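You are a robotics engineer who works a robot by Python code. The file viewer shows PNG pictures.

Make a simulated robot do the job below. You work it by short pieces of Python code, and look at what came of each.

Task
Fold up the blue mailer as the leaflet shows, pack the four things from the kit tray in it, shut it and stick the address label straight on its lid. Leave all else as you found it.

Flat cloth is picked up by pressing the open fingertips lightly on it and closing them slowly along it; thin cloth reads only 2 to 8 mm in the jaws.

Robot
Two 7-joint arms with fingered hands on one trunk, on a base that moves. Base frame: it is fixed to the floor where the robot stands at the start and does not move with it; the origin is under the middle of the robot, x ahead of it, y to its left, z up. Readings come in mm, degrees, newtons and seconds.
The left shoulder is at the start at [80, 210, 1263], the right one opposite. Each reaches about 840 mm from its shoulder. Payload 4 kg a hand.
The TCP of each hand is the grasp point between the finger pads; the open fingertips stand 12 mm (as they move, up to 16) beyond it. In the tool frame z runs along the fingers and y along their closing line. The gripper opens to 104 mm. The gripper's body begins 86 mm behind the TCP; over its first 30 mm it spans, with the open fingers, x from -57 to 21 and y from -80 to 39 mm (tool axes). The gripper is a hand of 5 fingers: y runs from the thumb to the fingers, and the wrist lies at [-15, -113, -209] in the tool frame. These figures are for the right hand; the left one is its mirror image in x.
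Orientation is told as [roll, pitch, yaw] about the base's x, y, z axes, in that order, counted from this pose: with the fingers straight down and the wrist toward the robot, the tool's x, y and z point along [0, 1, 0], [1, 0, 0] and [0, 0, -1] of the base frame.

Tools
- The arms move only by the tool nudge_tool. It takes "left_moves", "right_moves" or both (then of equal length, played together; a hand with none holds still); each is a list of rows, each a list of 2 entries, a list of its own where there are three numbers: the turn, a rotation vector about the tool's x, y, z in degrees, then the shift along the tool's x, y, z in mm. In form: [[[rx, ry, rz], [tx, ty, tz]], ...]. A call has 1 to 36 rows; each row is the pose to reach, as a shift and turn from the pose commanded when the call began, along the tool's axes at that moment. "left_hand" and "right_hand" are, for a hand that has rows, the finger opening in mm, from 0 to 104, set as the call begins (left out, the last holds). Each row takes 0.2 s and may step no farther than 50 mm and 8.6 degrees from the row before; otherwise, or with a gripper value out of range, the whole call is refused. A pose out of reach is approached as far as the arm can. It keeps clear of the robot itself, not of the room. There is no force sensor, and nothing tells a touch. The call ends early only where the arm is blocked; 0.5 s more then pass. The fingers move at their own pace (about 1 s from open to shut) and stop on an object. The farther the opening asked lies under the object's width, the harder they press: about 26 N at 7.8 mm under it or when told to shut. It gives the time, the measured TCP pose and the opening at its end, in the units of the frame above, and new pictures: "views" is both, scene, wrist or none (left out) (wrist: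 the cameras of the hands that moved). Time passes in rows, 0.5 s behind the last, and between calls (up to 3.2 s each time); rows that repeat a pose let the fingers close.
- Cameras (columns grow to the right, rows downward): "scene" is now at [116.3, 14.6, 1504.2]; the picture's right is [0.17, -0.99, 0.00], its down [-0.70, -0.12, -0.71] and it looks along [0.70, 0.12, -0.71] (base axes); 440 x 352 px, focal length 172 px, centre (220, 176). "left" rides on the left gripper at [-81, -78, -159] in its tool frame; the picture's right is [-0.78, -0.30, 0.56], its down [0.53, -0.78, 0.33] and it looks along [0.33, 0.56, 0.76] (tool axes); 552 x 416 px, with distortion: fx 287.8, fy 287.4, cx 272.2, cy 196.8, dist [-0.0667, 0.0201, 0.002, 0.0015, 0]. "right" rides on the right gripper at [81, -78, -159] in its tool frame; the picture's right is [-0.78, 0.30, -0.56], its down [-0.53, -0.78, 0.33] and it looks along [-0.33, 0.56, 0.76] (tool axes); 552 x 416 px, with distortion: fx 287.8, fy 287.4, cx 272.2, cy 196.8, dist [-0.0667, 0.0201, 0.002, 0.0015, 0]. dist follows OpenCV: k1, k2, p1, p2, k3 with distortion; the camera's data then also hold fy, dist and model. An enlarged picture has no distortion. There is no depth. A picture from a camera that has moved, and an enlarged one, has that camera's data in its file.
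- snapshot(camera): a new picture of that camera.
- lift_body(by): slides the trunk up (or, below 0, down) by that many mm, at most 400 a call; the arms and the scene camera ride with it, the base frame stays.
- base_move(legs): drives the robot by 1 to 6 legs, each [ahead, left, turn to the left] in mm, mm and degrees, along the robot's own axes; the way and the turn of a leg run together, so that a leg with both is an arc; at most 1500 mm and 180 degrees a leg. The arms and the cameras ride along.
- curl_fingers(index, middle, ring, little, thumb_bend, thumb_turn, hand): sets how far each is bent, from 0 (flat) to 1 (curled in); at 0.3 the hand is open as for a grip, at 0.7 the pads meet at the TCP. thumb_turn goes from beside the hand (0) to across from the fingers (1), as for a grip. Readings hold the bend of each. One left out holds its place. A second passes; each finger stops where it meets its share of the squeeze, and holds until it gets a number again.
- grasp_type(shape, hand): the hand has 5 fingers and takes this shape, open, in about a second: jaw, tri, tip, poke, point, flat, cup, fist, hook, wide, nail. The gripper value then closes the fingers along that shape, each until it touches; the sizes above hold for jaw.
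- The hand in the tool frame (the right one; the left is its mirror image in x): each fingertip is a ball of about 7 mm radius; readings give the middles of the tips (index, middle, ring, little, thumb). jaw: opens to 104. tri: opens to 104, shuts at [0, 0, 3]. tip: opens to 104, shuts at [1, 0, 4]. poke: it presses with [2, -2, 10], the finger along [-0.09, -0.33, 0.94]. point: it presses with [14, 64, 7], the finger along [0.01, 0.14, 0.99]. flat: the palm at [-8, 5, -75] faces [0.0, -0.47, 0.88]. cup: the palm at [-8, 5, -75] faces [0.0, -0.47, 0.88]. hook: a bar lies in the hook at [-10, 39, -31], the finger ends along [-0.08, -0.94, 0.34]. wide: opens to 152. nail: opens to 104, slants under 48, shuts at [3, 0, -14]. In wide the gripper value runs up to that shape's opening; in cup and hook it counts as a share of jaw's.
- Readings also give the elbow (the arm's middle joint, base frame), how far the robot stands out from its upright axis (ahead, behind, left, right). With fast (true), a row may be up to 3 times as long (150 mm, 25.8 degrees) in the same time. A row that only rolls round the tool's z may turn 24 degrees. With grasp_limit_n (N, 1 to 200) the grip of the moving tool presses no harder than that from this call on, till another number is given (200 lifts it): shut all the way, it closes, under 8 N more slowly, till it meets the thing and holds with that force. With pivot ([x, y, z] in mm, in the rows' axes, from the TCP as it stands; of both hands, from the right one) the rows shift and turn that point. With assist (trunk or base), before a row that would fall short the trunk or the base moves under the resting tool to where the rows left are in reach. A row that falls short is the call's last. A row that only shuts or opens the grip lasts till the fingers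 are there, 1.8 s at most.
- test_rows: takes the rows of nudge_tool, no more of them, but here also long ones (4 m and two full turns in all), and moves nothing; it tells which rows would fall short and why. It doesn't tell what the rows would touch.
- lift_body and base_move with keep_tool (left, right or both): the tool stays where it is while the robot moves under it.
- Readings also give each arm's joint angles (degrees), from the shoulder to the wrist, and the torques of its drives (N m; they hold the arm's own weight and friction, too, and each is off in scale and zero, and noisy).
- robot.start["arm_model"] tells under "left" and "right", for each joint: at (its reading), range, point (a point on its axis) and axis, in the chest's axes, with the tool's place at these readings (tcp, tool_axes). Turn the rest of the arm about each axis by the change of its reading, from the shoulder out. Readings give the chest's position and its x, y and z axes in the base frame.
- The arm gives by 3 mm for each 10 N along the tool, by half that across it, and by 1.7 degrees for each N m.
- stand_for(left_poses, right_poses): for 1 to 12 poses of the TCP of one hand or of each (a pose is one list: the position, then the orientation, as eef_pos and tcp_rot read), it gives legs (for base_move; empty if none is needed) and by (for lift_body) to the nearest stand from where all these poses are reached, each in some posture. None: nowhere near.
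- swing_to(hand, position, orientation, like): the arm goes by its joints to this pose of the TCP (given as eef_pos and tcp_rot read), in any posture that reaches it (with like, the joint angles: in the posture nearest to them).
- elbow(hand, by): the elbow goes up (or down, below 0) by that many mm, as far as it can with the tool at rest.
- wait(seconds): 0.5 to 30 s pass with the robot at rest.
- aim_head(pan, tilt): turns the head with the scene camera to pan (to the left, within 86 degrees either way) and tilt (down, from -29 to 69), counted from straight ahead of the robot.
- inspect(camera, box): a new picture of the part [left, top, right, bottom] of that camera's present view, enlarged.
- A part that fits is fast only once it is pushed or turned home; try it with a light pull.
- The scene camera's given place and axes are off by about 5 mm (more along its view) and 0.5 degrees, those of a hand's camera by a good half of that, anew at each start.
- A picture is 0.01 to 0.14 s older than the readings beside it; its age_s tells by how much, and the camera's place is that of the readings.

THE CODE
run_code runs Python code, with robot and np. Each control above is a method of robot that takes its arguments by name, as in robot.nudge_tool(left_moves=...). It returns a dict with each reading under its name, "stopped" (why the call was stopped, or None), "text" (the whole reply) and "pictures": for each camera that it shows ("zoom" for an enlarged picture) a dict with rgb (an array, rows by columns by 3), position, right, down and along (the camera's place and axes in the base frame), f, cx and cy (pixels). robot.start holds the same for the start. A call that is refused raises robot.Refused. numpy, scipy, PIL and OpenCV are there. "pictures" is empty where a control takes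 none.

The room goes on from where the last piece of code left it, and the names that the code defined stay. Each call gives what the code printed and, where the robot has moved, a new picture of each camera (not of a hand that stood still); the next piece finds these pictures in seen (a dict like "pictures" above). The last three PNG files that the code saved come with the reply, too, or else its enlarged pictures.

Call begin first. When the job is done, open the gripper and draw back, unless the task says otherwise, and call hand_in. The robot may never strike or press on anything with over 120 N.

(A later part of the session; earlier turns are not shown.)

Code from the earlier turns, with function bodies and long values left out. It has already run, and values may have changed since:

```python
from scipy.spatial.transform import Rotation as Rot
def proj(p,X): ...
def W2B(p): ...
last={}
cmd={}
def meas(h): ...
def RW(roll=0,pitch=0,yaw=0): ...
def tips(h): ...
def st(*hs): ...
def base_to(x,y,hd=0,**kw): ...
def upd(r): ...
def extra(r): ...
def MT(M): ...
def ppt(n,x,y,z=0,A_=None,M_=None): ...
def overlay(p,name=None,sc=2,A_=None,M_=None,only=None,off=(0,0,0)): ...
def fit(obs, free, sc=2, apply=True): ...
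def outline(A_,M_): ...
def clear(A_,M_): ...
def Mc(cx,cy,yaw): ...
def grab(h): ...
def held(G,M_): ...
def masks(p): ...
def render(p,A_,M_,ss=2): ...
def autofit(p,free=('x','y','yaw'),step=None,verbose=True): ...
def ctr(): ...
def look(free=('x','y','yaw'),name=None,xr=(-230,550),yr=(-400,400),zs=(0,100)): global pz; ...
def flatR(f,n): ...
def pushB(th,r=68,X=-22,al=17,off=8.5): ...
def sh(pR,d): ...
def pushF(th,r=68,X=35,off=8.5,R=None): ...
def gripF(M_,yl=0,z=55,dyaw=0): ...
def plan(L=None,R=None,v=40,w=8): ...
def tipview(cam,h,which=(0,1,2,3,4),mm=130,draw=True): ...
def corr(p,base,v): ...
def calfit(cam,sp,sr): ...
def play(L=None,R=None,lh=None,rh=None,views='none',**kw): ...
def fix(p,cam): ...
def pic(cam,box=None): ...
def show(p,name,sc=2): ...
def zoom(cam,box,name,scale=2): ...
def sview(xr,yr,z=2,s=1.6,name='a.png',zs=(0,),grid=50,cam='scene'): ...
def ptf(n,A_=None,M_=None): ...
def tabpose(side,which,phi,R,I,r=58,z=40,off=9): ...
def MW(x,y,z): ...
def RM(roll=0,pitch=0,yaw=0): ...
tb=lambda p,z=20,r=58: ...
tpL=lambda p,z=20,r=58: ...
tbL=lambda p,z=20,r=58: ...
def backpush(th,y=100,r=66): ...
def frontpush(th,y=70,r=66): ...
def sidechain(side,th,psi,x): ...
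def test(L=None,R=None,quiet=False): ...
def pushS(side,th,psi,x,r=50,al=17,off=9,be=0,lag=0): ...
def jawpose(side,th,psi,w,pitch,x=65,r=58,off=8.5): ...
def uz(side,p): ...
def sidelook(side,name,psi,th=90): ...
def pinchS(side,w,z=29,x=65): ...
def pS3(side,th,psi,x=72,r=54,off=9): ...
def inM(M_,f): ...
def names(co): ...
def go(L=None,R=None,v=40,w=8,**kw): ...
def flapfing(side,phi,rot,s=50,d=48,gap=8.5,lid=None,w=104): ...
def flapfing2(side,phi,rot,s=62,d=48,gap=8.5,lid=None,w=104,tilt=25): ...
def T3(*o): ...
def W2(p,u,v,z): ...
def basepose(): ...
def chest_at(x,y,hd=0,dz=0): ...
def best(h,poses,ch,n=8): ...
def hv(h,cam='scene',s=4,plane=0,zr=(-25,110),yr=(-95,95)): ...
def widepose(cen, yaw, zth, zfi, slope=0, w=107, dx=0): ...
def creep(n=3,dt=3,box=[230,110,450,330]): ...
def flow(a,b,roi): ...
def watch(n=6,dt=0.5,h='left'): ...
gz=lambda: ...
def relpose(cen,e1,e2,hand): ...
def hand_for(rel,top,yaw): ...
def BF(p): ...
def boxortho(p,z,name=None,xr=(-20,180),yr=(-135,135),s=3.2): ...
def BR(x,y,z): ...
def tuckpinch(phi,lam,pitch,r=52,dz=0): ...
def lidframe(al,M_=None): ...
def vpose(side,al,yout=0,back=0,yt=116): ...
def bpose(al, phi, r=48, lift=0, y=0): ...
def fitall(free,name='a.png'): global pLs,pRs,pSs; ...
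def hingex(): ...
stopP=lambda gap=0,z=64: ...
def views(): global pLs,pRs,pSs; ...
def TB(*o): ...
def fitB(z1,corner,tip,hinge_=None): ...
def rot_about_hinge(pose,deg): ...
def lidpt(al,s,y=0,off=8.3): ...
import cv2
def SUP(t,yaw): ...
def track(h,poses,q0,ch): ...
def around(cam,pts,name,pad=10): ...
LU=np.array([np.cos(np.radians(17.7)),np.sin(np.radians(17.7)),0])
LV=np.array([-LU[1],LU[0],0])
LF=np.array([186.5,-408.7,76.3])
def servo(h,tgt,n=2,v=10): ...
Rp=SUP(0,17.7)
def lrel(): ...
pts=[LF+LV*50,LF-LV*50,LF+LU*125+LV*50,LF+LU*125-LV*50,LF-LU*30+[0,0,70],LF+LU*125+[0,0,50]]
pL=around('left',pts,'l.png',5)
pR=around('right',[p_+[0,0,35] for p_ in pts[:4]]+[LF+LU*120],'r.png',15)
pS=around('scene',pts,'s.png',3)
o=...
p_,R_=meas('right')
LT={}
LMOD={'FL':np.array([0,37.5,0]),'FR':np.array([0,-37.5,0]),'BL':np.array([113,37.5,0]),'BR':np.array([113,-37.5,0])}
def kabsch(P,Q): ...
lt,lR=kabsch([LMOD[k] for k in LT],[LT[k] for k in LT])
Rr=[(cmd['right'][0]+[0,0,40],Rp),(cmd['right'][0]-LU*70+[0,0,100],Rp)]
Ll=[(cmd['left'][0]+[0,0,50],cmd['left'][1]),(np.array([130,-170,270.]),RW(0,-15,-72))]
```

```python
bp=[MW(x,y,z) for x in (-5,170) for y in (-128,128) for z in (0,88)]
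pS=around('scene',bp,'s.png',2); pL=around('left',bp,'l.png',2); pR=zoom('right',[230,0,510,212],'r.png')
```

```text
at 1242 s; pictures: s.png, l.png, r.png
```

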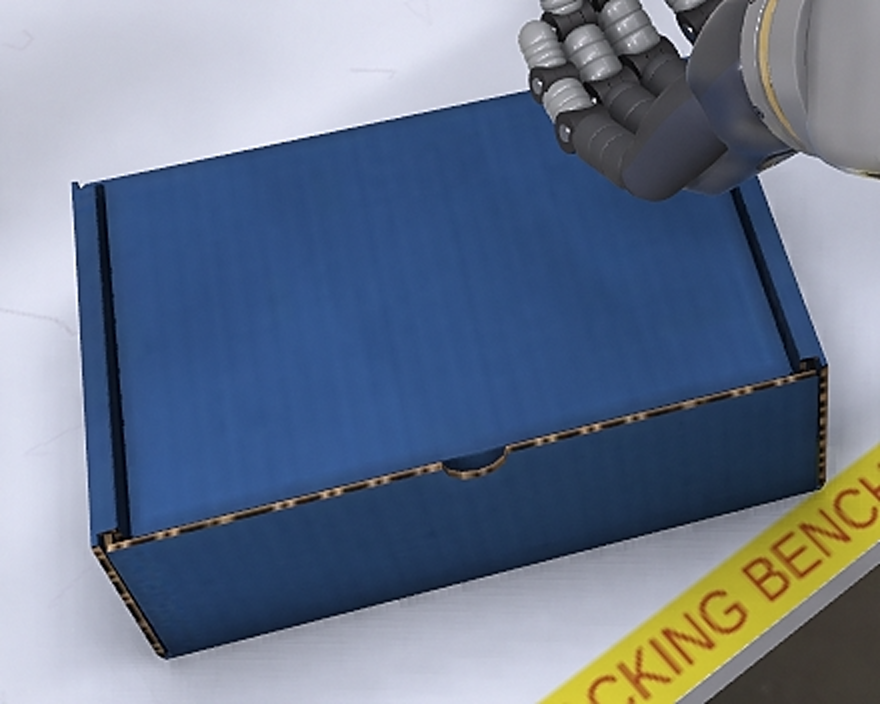

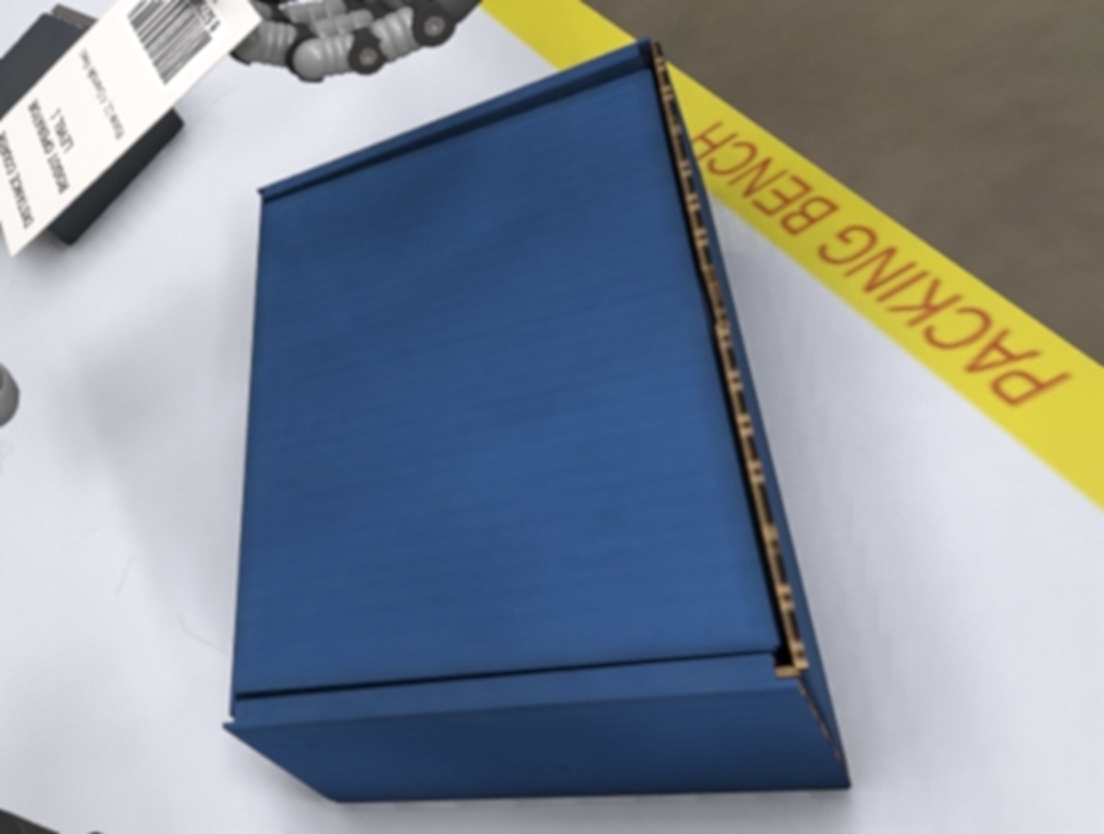

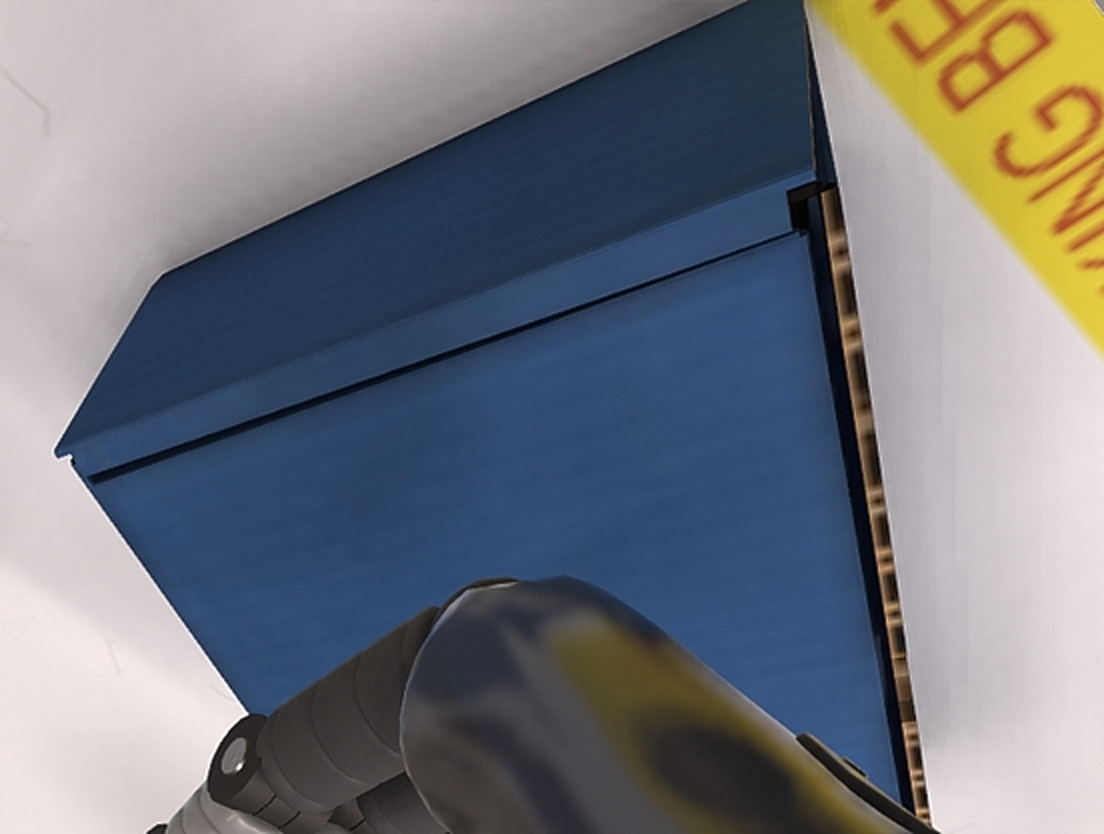

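```python
o={'lidFL':((pS,130,536),(pL,779,648)),'lidBL':((pS,104,182),(pL,237,692)),'lidFR':((pS,790,372),(pL,649,68),(pR,806,233)),'lidBR':((pL,263,201),(pR,94,485)),
'outBL':((pS,74,182),(pL,223,723)),'outBR':((pL,258,189),(pR,55,454)),'frontL':((pS,107,550),(pL,807,668)),'frontR':((pS,818,375),(pL,658,42),(pR,835,187)),'botFL':((pS,166,658),(pL,850,787))}
CB={}
for k,v in o.items():
    X,res=T3(*v); CB[k]=X; print(k,X,BF(X),res)
for a,b in (('lidFL','lidFR'),('lidBL','lidBR'),('outBL','outBR'),('frontL','frontR')):
    d=CB[a]-CB[b]; print(a,b,np.linalg.norm(d),np.degrees(np.arctan2(d[1],d[0]))-90)
for a,b in (('lidBL','lidFL'),('lidBR','lidFR')):
    d=CB[a]-CB[b]; print(a,b,np.linalg.norm(d),np.degrees(np.arctan2(d[1],d[0])))
```

```text
lidFL [131.9 148.7  78.8] [  6.8 112.6  78.8] [0.9, 0.9]
lidBL [272.4  85.7  84.6] [160.7 111.2  84.6] [0.4, 0.4]
lidFR [ 38.1 -56.6  80.6] [   3.1 -113.1   80.6] [0.9, 2.2, 3.0]
lidBR [ 179.2 -120.6   85.2] [ 157.9 -115.2   85.2] [1.9, 1.9]
outBL [280.3  93.9  84.7] [164.7 121.8  84.7] [1.0, 1.0]
outBR [ 178.8 -132.4   84. ] [ 162.3 -126.2   84. ] [1.2, 1.2]
frontL [130.1 157.1  81.4] [  1.7 119.6  81.4] [0.7, 0.7]
frontR [ 30.  -61.9  83.6] [  -2.2 -121.2   83.6] [0.1, 2.6, 2.7]
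botFL [134.9 158.   -2.9] [  5.8 122.4  -2.9] [0.6, 0.6]
lidFL lidFR 225.75182419759625 -24.539128793826293
lidBL lidBR 226.41161432310662 -24.313445069839688
outBL outBR 248.02415923799506 -24.139837390610055
frontL frontR 240.76584901684262 -24.547240371527053
lidBL lidFL 154.06633391061766 -24.14339272800715
lidBR lidFR 154.91632211522955 -24.39142778699907
at 1242 s; pictures: none, as the robot has not moved
```

```python
BYAW=-24.3
bu=np.array([np.cos(np.radians(BYAW)),np.sin(np.radians(BYAW)),0]); bv=np.array([-bu[1],bu[0],0])
BC=np.mean([CB[k] for k in ('lidFL','lidFR','lidBL','lidBR')],0)-bu*0.5; print(BC)
def LB(p):  # lid frame: x from the box centre to the back, y left, z height
    d=np.array(p,float)-BC; return np.stack([d@bu,d@bv,np.array(p,float)[...,2]],-1)
def BL_(x,y,z): return np.array([BC[0],BC[1],0])+bu*x+bv*y+np.array([0,0,z])
def lidz(x): return 82.3+x*5.1/154
def hand_for_label(far,tilt,yaw=BYAW,roll=0):
    Rl=Rot.from_euler('xyz',[roll,tilt,yaw],degrees=True).as_matrix(); pl_=far-Rl@np.array([113,0,0.]); Rh=Rl@lR.T
    return (pl_-Rh@lt,Rh)
FAR=BL_(56.5,-18.3,lidz(56.5))
upd(robot.curl_fingers(hand='right',little=.69))
upd(robot.grasp_type(shape='poke',hand='left'))
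h1=hand_for_label(FAR+[0,0,70],16); h2=hand_for_label(FAR+[0,0,20],16)
print(h1[0],h2[0],LB(h2[0]))
print(test(R=[h1,h2,hand_for_label(FAR,16),sh(hand_for_label(FAR,16),-bu*50)]))
go(R=[h1,h2],v=12,w=3); st(); print(last['right_bend']); print(LB(tips('right'))); print(np.round(last['left_fingertips'],1),last['left_grip_width'],last['left_bend'])
```

```text
[154.9  14.5  82.3]
[104.4  16.8 181. ] [104.4  16.8 131. ] [-47.  -18.7 131. ]
every row is in reach
True
left pos [237.3 171.6 269.5] rpy [  0.1 -14.9 -91.5] err [1.2 0.3 1.4] w 0.0 q [ 61.  59. -36.  91.  86. -97. -37.] elb [ 95.7 467.2 224.9]
right pos [106.   16.2 131.2] rpy [-16.7  80.9 138.1] err [ 1.6 -0.6  0.2] w 0.0 q [   0.   77. -102.   97.   30.  -76.  -85.] elb [-205.6 -154.4  326.9]
[0.72, 0.72, 0.69, 0.69, 0.69, 1.0]
[[-44.8 -25.1 128.5]
 [-45.5  -8.4 128.7]
 [-46.5   8.1 123.4]
 [-58.5  24.2 124.6]
 [-40.7 -20.2 141. ]]
[[ -1.4   0.7   3.5]
 [  8.7  -4.3 -45.8]
 [ 24.5  -7.  -55. ]
 [ 36.5  -8.5 -61.6]
 [ -5.5  -2.4 -41.3]] 0.0 [0.71, 0.93, 0.95, 0.96, 1.0, 1.0]
at 1248 s; pictures: scene, right, left
```

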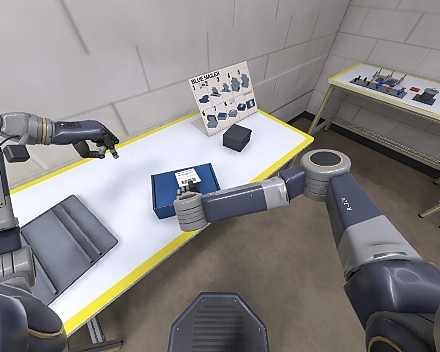

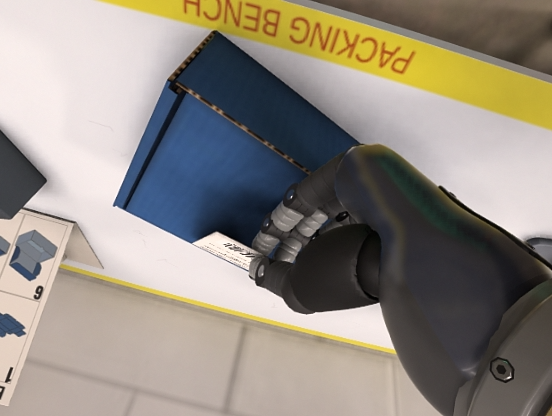

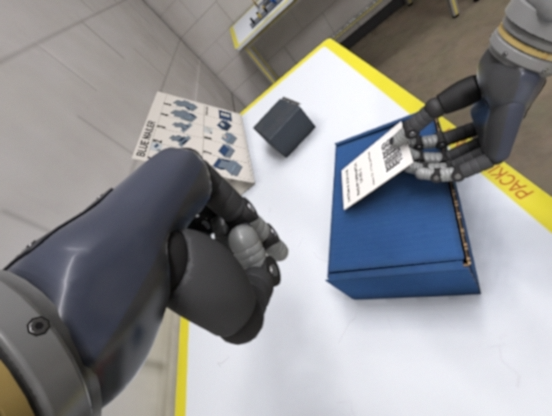

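```python
RLp=RW(0,0,BYAW-86)
L1=(BL_(70,90,190),RLp); L2=(BL_(70,75,135),RLp)
print(test(L=[L1,L2,(BL_(51,-18,95),RLp)]))
go(L=[L1,L2],v=25,w=5); st(); print(last['right_bend']); print(LB(tips('right')))
lp=[BL_(x,y,z) for x in (-100,85) for y in (-65,30) for z in (80,140)]
pS=around('scene',lp,'s.png',2); pL=around('left',lp,'l.png',2); pR=zoom('right',[170,170,330,290],'r.png')
```

```text
every row is in reach
True
left pos [250.   54.1 136.2] rpy [  -0.1   -0.1 -110.2] err [0.4 0.  1.2] w 0.0 q [ 39.  62. -50.  64.  77. -89. -57.] elb [124.5 375.5 241.4]
right pos [105.1  15.5 132.3] rpy [-16.6  80.9 138.2] err [ 0.7 -1.2  1.3] w 0.0 q [   0.   76. -102.   97.   30.  -76.  -85.] elb [-204.3 -155.9  326.5]
[0.72, 0.72, 0.69, 0.69, 0.69, 1.0]
[[-45.4 -26.1 129.6]
 [-46.1  -9.3 129.8]
 [-47.1   7.1 124.5]
 [-59.   23.2 125.6]
 [-41.3 -21.1 142.1]]
at 1251 s; pictures: scene, left, s.png, l.png, r.png
```

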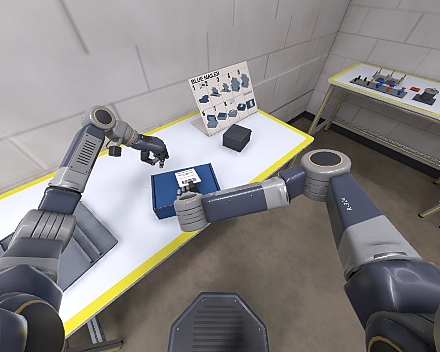

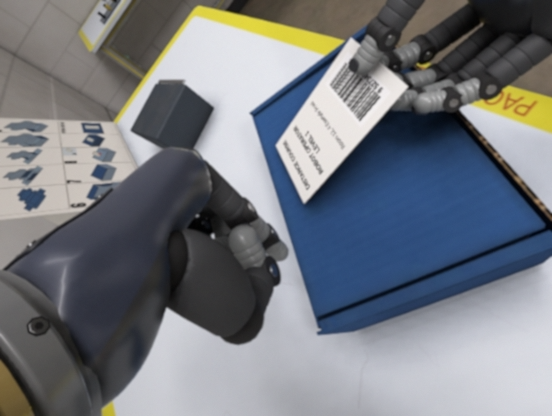

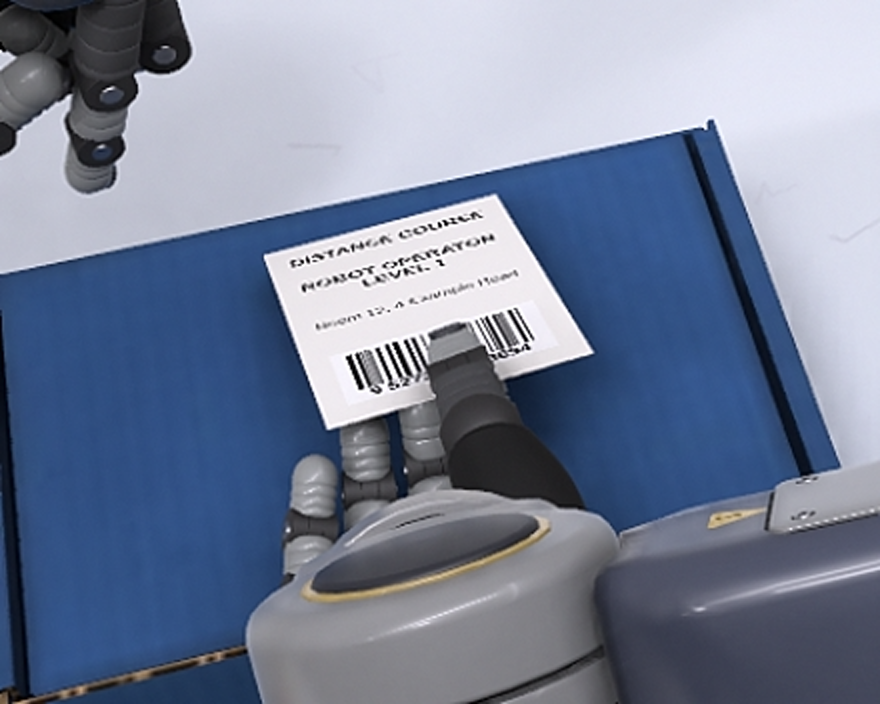

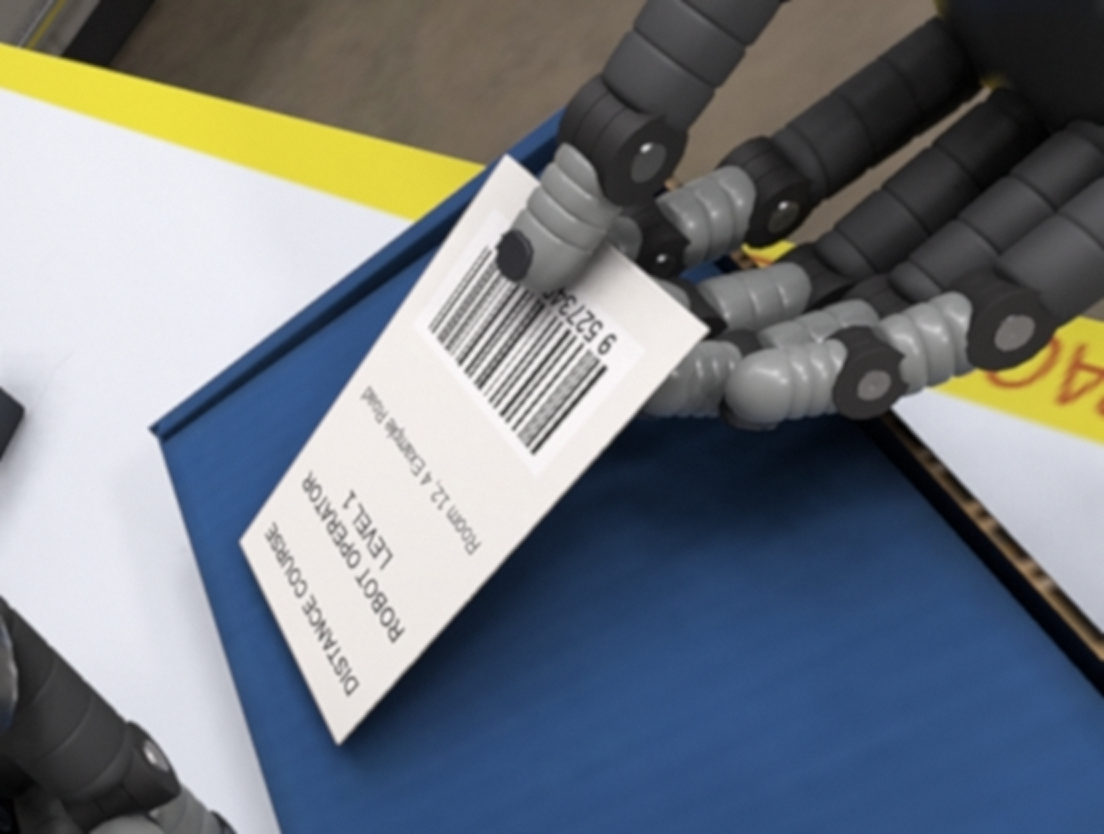

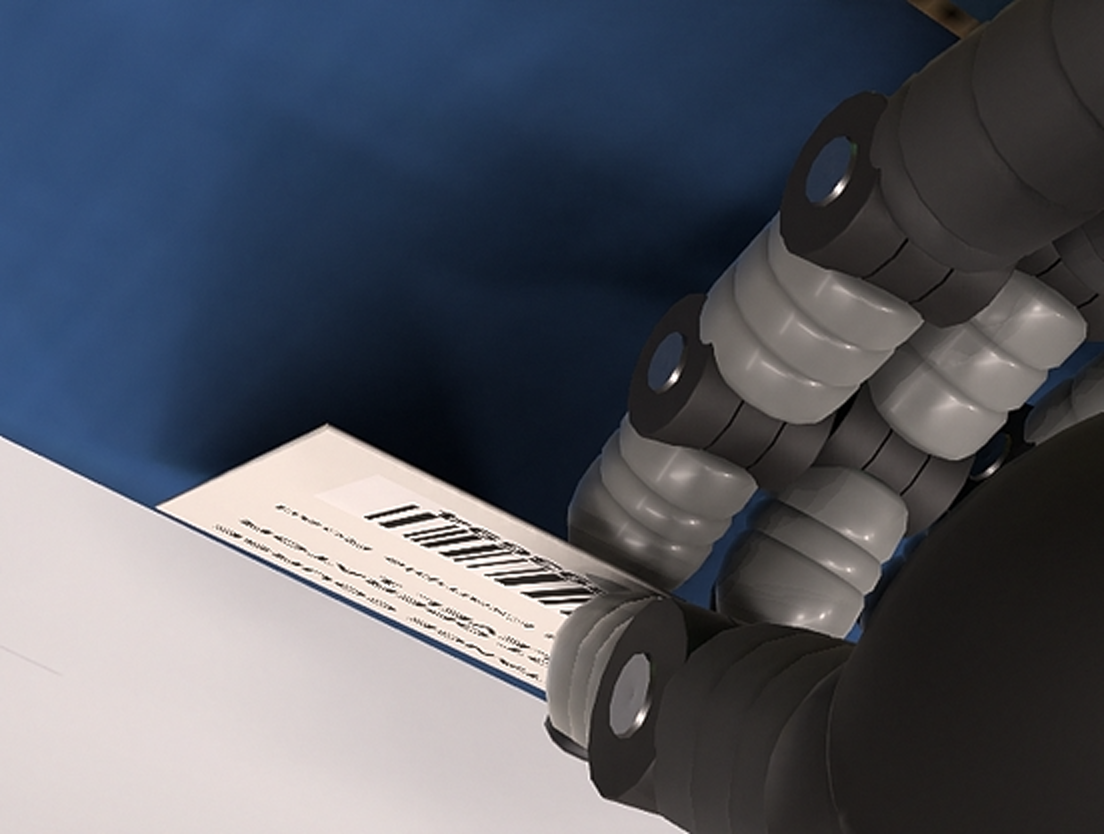

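```python
def labfit(o):
    global lt,lR
    p_,R_=meas('right'); P={}
    for k,v in o.items():
        X,res=T3(*v); P[k]=X; print(k,LB(X),res)
    t_,Rl=kabsch([LMOD[k] for k in P],[P[k] for k in P])
    print('label rpy',Rot.from_matrix(Rl).as_euler('xyz',degrees=True),'far',LB(t_+Rl@[113,0,0]),'near',LB(t_))
    lt,lR=R_.T@(t_-p_),R_.T@Rl
    return t_,Rl
_=labfit({'FL':((pS,328,430),(pL,711,329)),'FR':((pS,594,352),(pL,505,154),(pR,327,424)),'BL':((pS,263,255),(pL,339,745)),'BR':((pS,496,194),(pL,239,542),(pR,157,509))})
print(lt)
print(LB(T3((pS,711,121),(pL,149,428))[0]), LB(CB['outBR']))
print(LB(T3((pS,292,529),(pL,874,385))[0]))
```

```text
FL [-54.7  16.6 138.1] [0.6, 0.6]
FR [-46.4 -58.6 136.8] [1.1, 0.7, 0.6]
BL [51.5 29.4 97.7] [0.4, 0.4]
BR [ 59.  -45.8  96.4] [0.9, 0.6, 0.5]
label rpy [  1.2  20.8 -17.5] far [54.8 -8.4 97.2] near [-50.1 -20.8 137.3]
[ 1.1 -4.3 -5. ]
[  80.9 -123.6   86.2] [  82.3 -124.1   84. ]
[-72.1  32.1 120.4]
at 1251 s; pictures: none, as the robot has not moved
```

```python
h=hand_for_label(FAR+[0,0,12],17.5); print(LB(h[0]))
go(R=[h],v=5,w=1.5)
h=hand_for_label(FAR+[0,0,6],17.5)
servo('right',h,n=2,v=4); st(); print(last['right_bend']); print(LB(tips('right')))
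lp=[BL_(x,y,z) for x in (-100,85) for y in (-65,30) for z in (80,125)]
pS=around('scene',lp,'s.png',2); pL=around('left',lp,'l.png',2); pR=zoom('right',[170,170,330,290],'r.png')
```

```text
[-46.6 -17.6 125.4]
right meas [105.2  19.  122. ] err [-0.   1.4  2.6]
left pos [251.1  54.7 138.1] rpy [   0.    -0.2 -110.2] err [1.5 0.6 3.1] w 0.0 q [ 39.  62. -49.  64.  77. -89. -57.] elb [124.5 375.5 241.4]
right pos [105.2  19.  122. ] rpy [-23.7  84.  124.7] err [2.1 0.8 5. ] w 0.0 q [  -5.   74. -103.   93.   24.  -82.  -78.] elb [-190.6 -135.1  312.2]
[0.72, 0.72, 0.69, 0.69, 0.69, 1.0]
[[-46.9 -23.4 116.9]
 [-46.3  -5.6 119.6]
 [-44.7  10.4 113. ]
 [-55.1  27.6 114.4]
 [-43.4 -16.8 130.5]]
at 1254 s; pictures: scene, right, s.png, l.png, r.png
```

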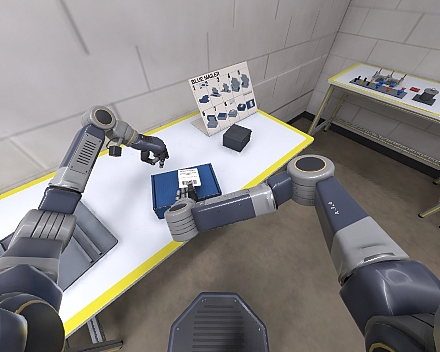

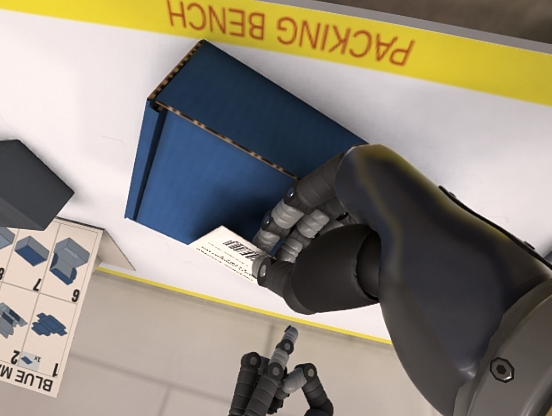

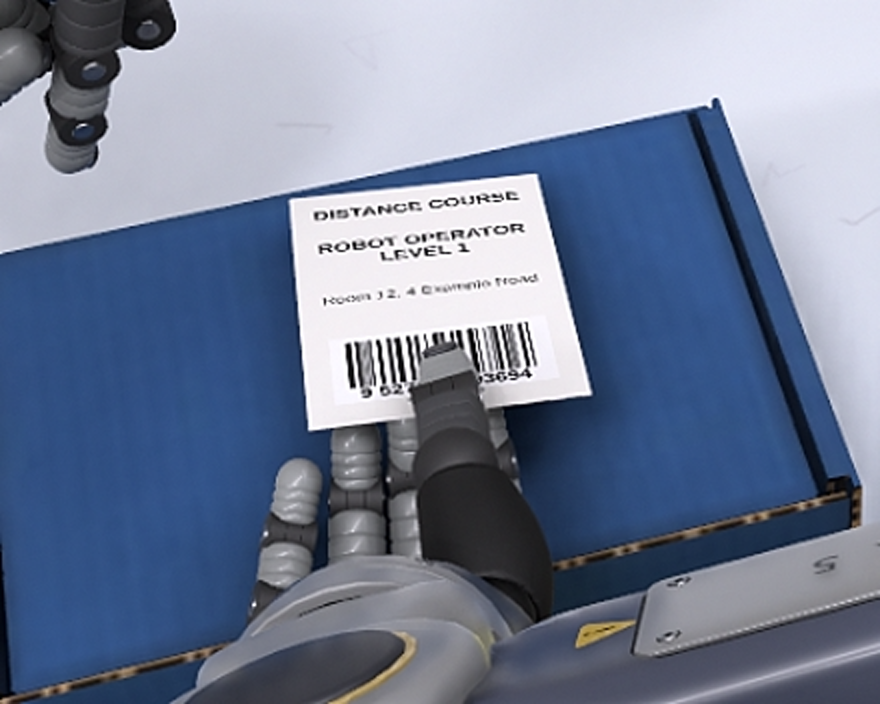

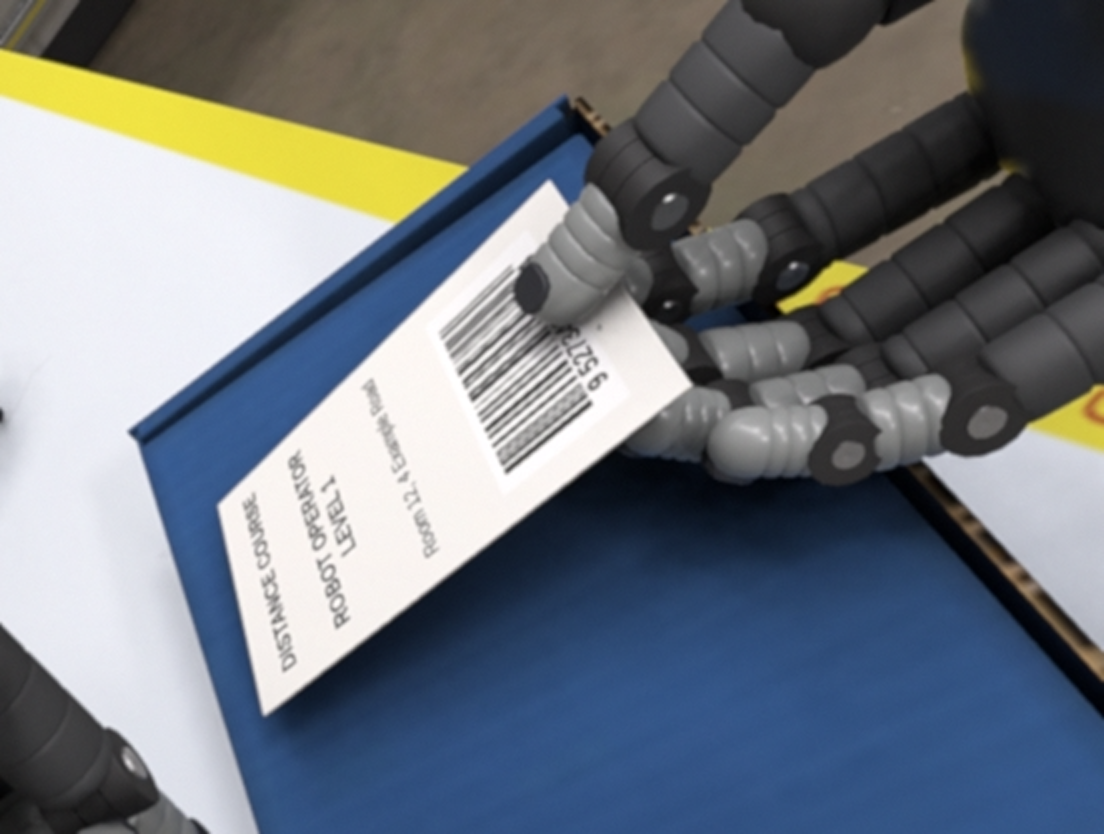

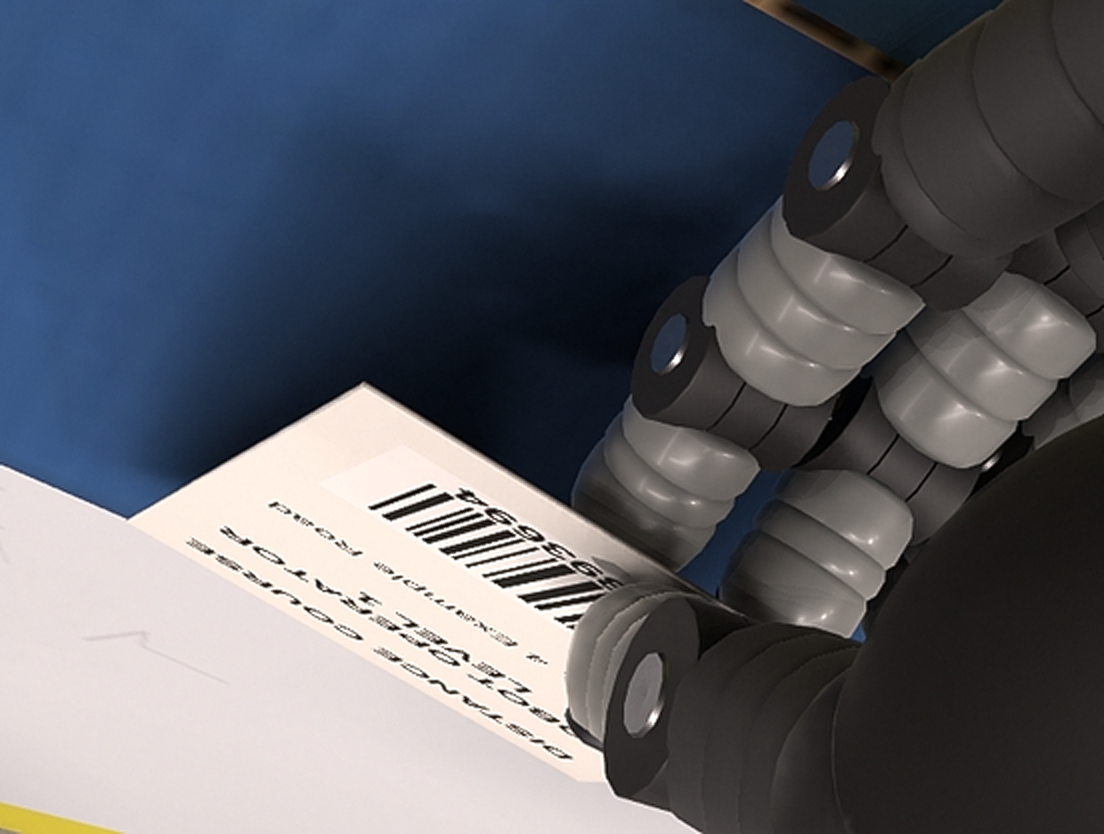

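```python
_=labfit({'FL':((pS,308,431),(pL,695,385)),'FR':((pS,593,394),(pL,551,179),(pR,364,382)),'BL':((pS,288,199),(pL,266,716),(pR,583,782)),'BR':((pS,538,173),(pL,218,506),(pR,127,520))})
print(lt)
for i in range(3):
    upd(robot.wait(seconds=0.7)); print(np.round(last['right_fingertips'],1).tolist(), meas('right')[0]-cmd['right'][0], meas('left')[0]-cmd['left'][0], last['chest position'])
pR=zoom('right',[170,170,330,290],'r.png')
```

```text
FL [-50.7  20.7 128.6] [0.5, 0.5]
FR [-55.1 -54.4 123.2] [1.1, 0.7, 1.1]
BL [ 59.2  18.3 103.7] [1.8, 1.2, 1.7]
BR [ 56.2 -58.4  95.7] [1.6, 0.8, 1.5]
label rpy [  5.1  13.3 -25.9] far [ 57.4 -20.   99.8] near [-52.6 -16.9 125.8]
[ 1.1 -3.3 -5.6]
[[6.3, 0.7, 1.7], [-9.9, 3.2, 0.7], [-27.6, 8.2, 0.1], [-42.2, 10.6, -12.6], [1.3, -10.2, 4.2]] [0.2 0.1 3.8] [1.2 0.2 3.3] [185.3, 291.5, 1190.5]
[[6.3, 0.7, 1.7], [-9.9, 3.2, 0.7], [-27.6, 8.2, 0.1], [-42.2, 10.6, -12.6], [1.3, -10.2, 4.2]] [0.2 0.1 3.8] [1.2 0.2 3.4] [185.3, 291.4, 1190.6]
[[6.3, 0.7, 1.7], [-9.9, 3.2, 0.7], [-27.6, 8.2, 0.1], [-42.2, 10.6, -12.6], [1.3, -10.2, 4.2]] [0.2 0.1 3.8] [1.2 0.2 3.3] [185.3, 291.4, 1190.6]
at 1256 s; pictures: scene, r.png
```

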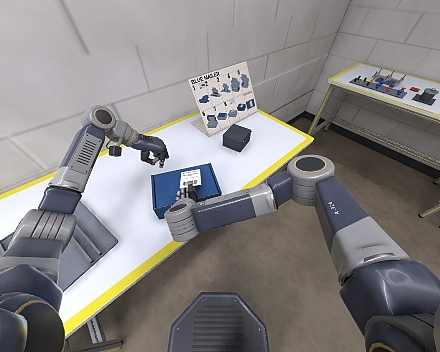

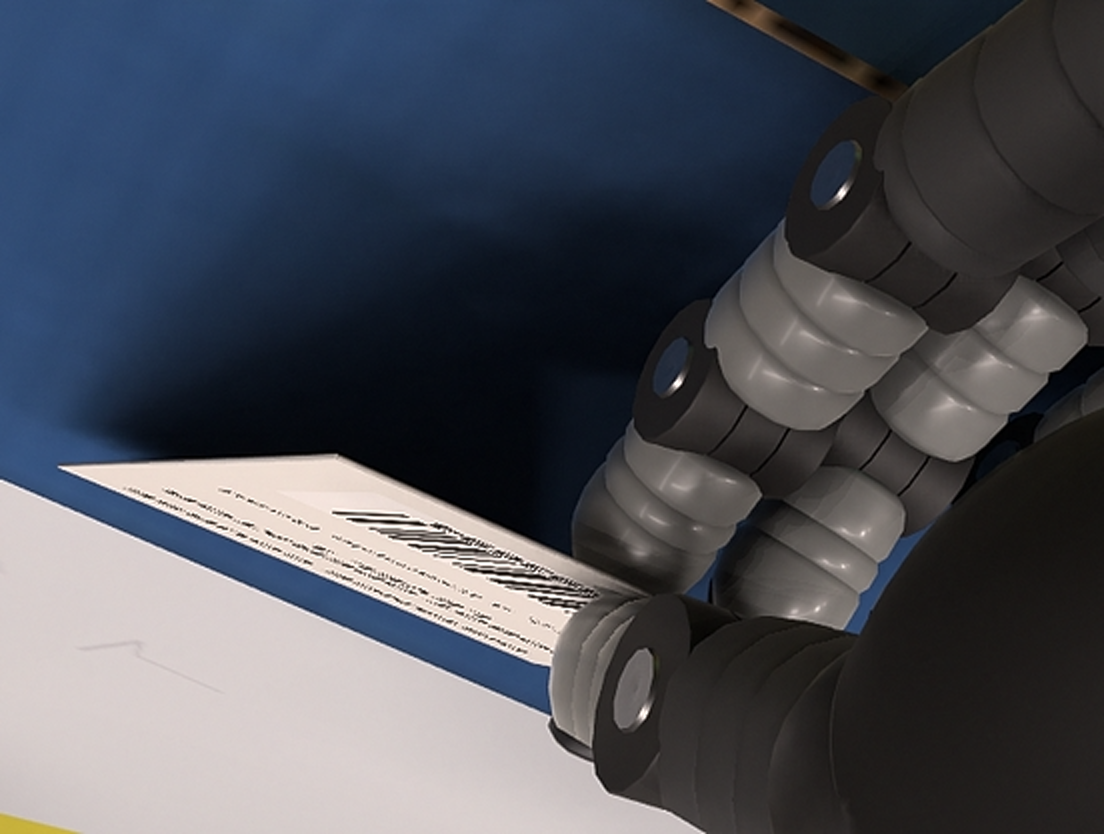

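```python
pS=around('scene',lp,'s.png',2); pL=around('left',lp,'l.png',2); pR=zoom('right',[160,170,320,290],'r.png')
def quad(p):
    # corners of the bright label in an enlarged picture
    im=p['rgb'].astype(int); m=((im.min(2)>170)).astype(np.uint8)
    return m
print(np.round(last['right_fingertips'],1).tolist())
```

```text
[[6.3, 0.7, 1.7], [-9.9, 3.2, 0.7], [-27.6, 8.2, 0.1], [-42.2, 10.6, -12.6], [1.3, -10.2, 4.2]]
at 1256 s; pictures: s.png, l.png, r.png
```

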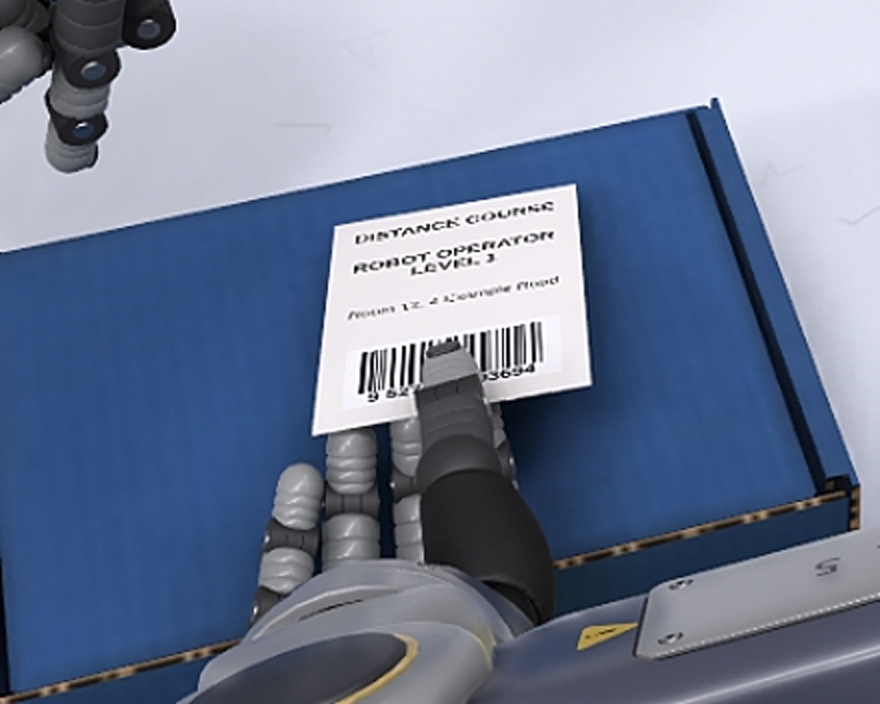

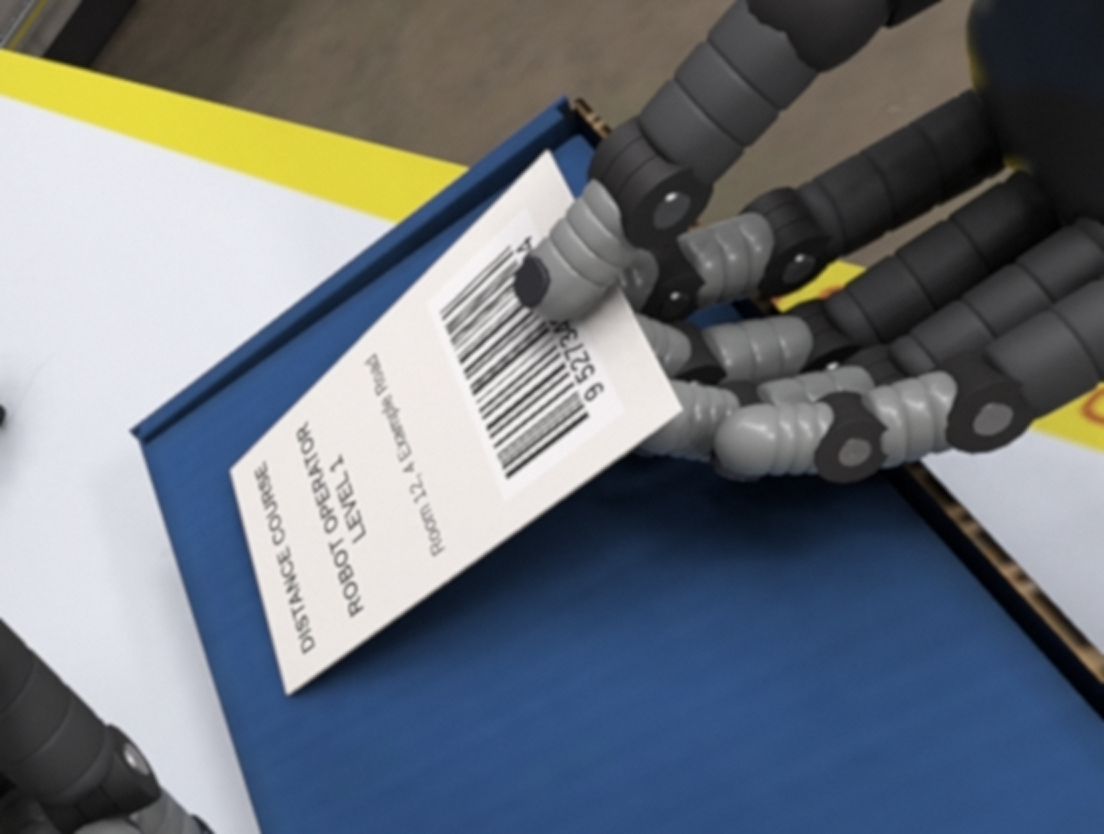

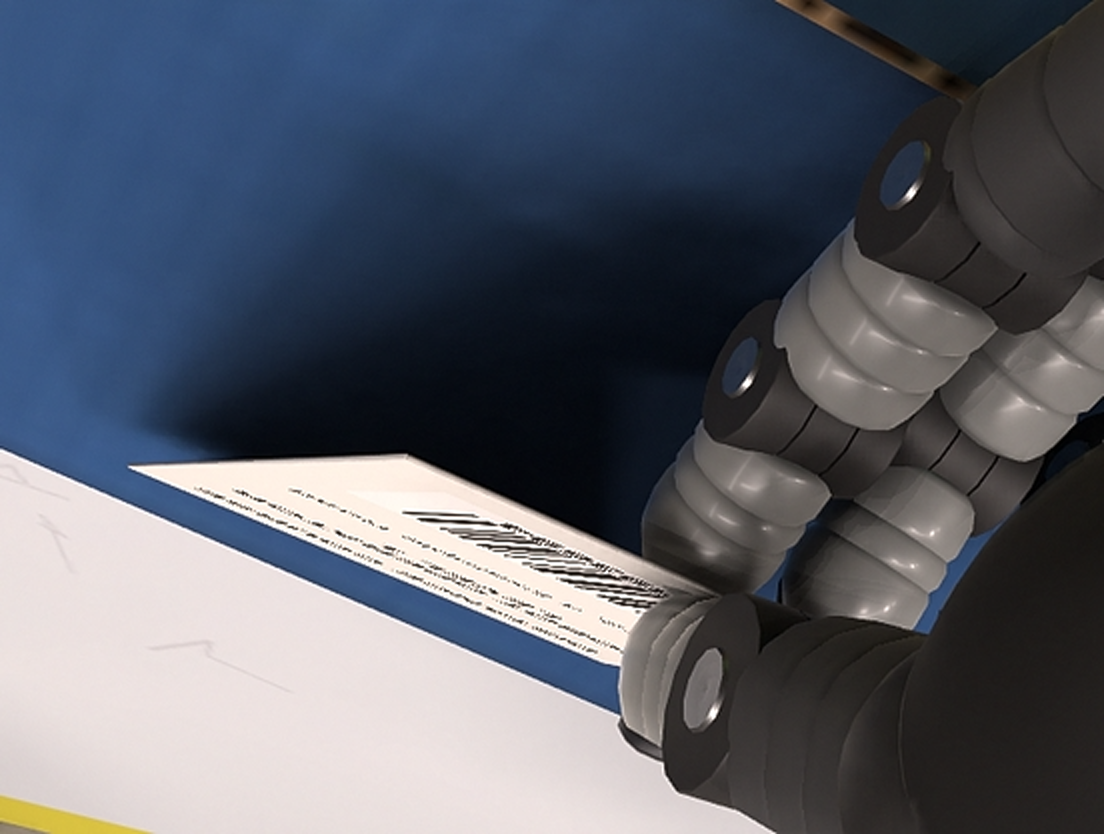

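```python
from scipy.optimize import least_squares
from scipy import ndimage as ndi
LQ=np.array([[0,37.6,0],[0,-37.6,0],[113,-37.6,0],[113,37.6,0.]])
def lab_pts(p,t_,Rl):
    im=p['rgb'].astype(float); r_,g_,b_=im[...,0],im[...,1],im[...,2]
    m=(r_>165)&(r_-b_>-6)&(r_-b_<45)
    m=ndi.binary_opening(m,iterations=1)
    lab_,n=ndi.label(m); uv=proj(p,W2B(t_+LQ@Rl.T))
    pm=np.zeros(m.shape,np.uint8); cv2.fillPoly(pm,[np.round(uv).astype(np.int32)],1)
    cnt=np.bincount(lab_[pm>0],minlength=n+1); cnt[0]=0
    m=np.isin(lab_,np.where(cnt>0.15*cnt.max())[0])
    blue=(b_-r_>22)&(r_<120)
    near=ndi.binary_dilation(blue,iterations=3)
    # sub-pixel edge points: half level crossing of the red channel
    ed=m&~ndi.binary_erosion(m)&near
    v,u=np.nonzero(ed); gs=ndi.gaussian_filter(r_,1.0); gy,gx=np.gradient(gs); out=[]
    for a,b in zip(u,v):
        n_=np.array([gx[b,a],gy[b,a]]); L_=np.linalg.norm(n_)
        if L_<8: continue
        n_/=-L_; s=np.arange(-2,4.01,.25); pr=ndi.map_coordinates(r_,[b+n_[1]*s,a+n_[0]*s],order=1,mode='nearest'); hl=(pr[:4].mean()+pr[-4:].mean())/2
        k=np.argmax(pr<hl)
        if k>0: out.append([a+n_[0]*s[k]-n_[0]*.12,b+n_[1]*s[k]-n_[1]*.12])
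    return np.array(out)
def segd(P,uv):
    d=[]
    for i in range(4):
        a,b=uv[i],uv[(i+1)%4]; t=np.clip(((P-a)@(b-a))/((b-a)@(b-a)),0,1); d.append(np.linalg.norm(P-(a+t[:,None]*(b-a)),axis=1))
    return np.min(d,0)
def labauto(ps,t0=None,Rl0=None,name=None,upd_=True):
    global lt,lR,LABP
    p_,R_=meas('right')
    if t0 is None: t0,Rl0=p_+R_@lt,R_@lR
    Ps=[lab_pts(p,t0,Rl0)[::2] for p in ps]
    def pose(x): return t0+x[:3],Rot.from_rotvec(np.radians(x[3:])).as_matrix()@Rl0
    def f(x):
        t_,Rl=pose(x); return np.concatenate([segd(P,proj(p,W2B(t_+LQ@Rl.T))) for p,P in zip(ps,Ps) if len(P)]+[x*0.02])
    x=np.zeros(6)
    for fs in (8,2,1): x=least_squares(f,x,loss='soft_l1' if fs>1 else 'cauchy',f_scale=fs,diff_step=None,x_scale=1).x
    t_,Rl=pose(x); e=Rot.from_matrix(Rl).as_euler('xyz',degrees=True)
    print('label roll %.1f tilt %.1f yaw-box %.1f'%(e[0],e[1],e[2]-BYAW),'far',LB(t_+Rl@[113,0,0]),'near',LB(t_),'n',[len(P) for P in Ps],'res %.2f'%np.median(f(x)[:-6]))
    if upd_: lt,lR=R_.T@(t_-p_),R_.T@Rl
    LABP=(t_,Rl)
    if name:
        ims=[]
        for p,P in zip(ps,Ps):
            im=cv2.resize(p['rgb'],None,fx=2,fy=2,interpolation=cv2.INTER_CUBIC); uv=proj(p,W2B(t_+LQ@Rl.T))*2+.5
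            cv2.polylines(im,[np.round(uv).astype(np.int32)],True,(255,0,0),1)
            for a in P: cv2.circle(im,(int(a[0]*2+.5),int(a[1]*2+.5)),1,(0,255,0),-1)
            ims.append(cv2.resize(im,(int(im.shape[1]*704/im.shape[0]),704)))
        from PIL import Image as _I; _I.fromarray(np.hstack(ims)).save(name)
    return t_,Rl
_=labfit({'FL':((pS,312,436),(pL,683,410)),'FR':((pS,592,386),(pL,549,149),(pR,408,454)),'BL':((pS,334,222),(pL,287,696)),'BR':((pS,576,184),(pL,230,470),(pR,128,466))})
_=labauto([pS,pL],name='a.png'); print(lt)
```

```text
FL [-48.   19.8 122.7] [0.7, 0.7]
FR [-57.2 -55.  130.5] [1.4, 0.8, 1.0]
BL [60.3  4.7 86.9] [0.1, 0.1]
BR [ 50.3 -70.3  93.8] [1.2, 0.6, 0.7]
label rpy [ -5.6  18.4 -32.7] far [ 54.4 -33.   90.7] near [-51.7 -17.4 126.2]
label roll -6.1 tilt 18.7 yaw-box -8.3 far [ 54.2 -32.5  91.2] near [-51.7 -17.1 127.5] n [174, 139] res 0.29
[-0.5 -6.3 -3.8]
at 1256 s; pictures: a.png
```

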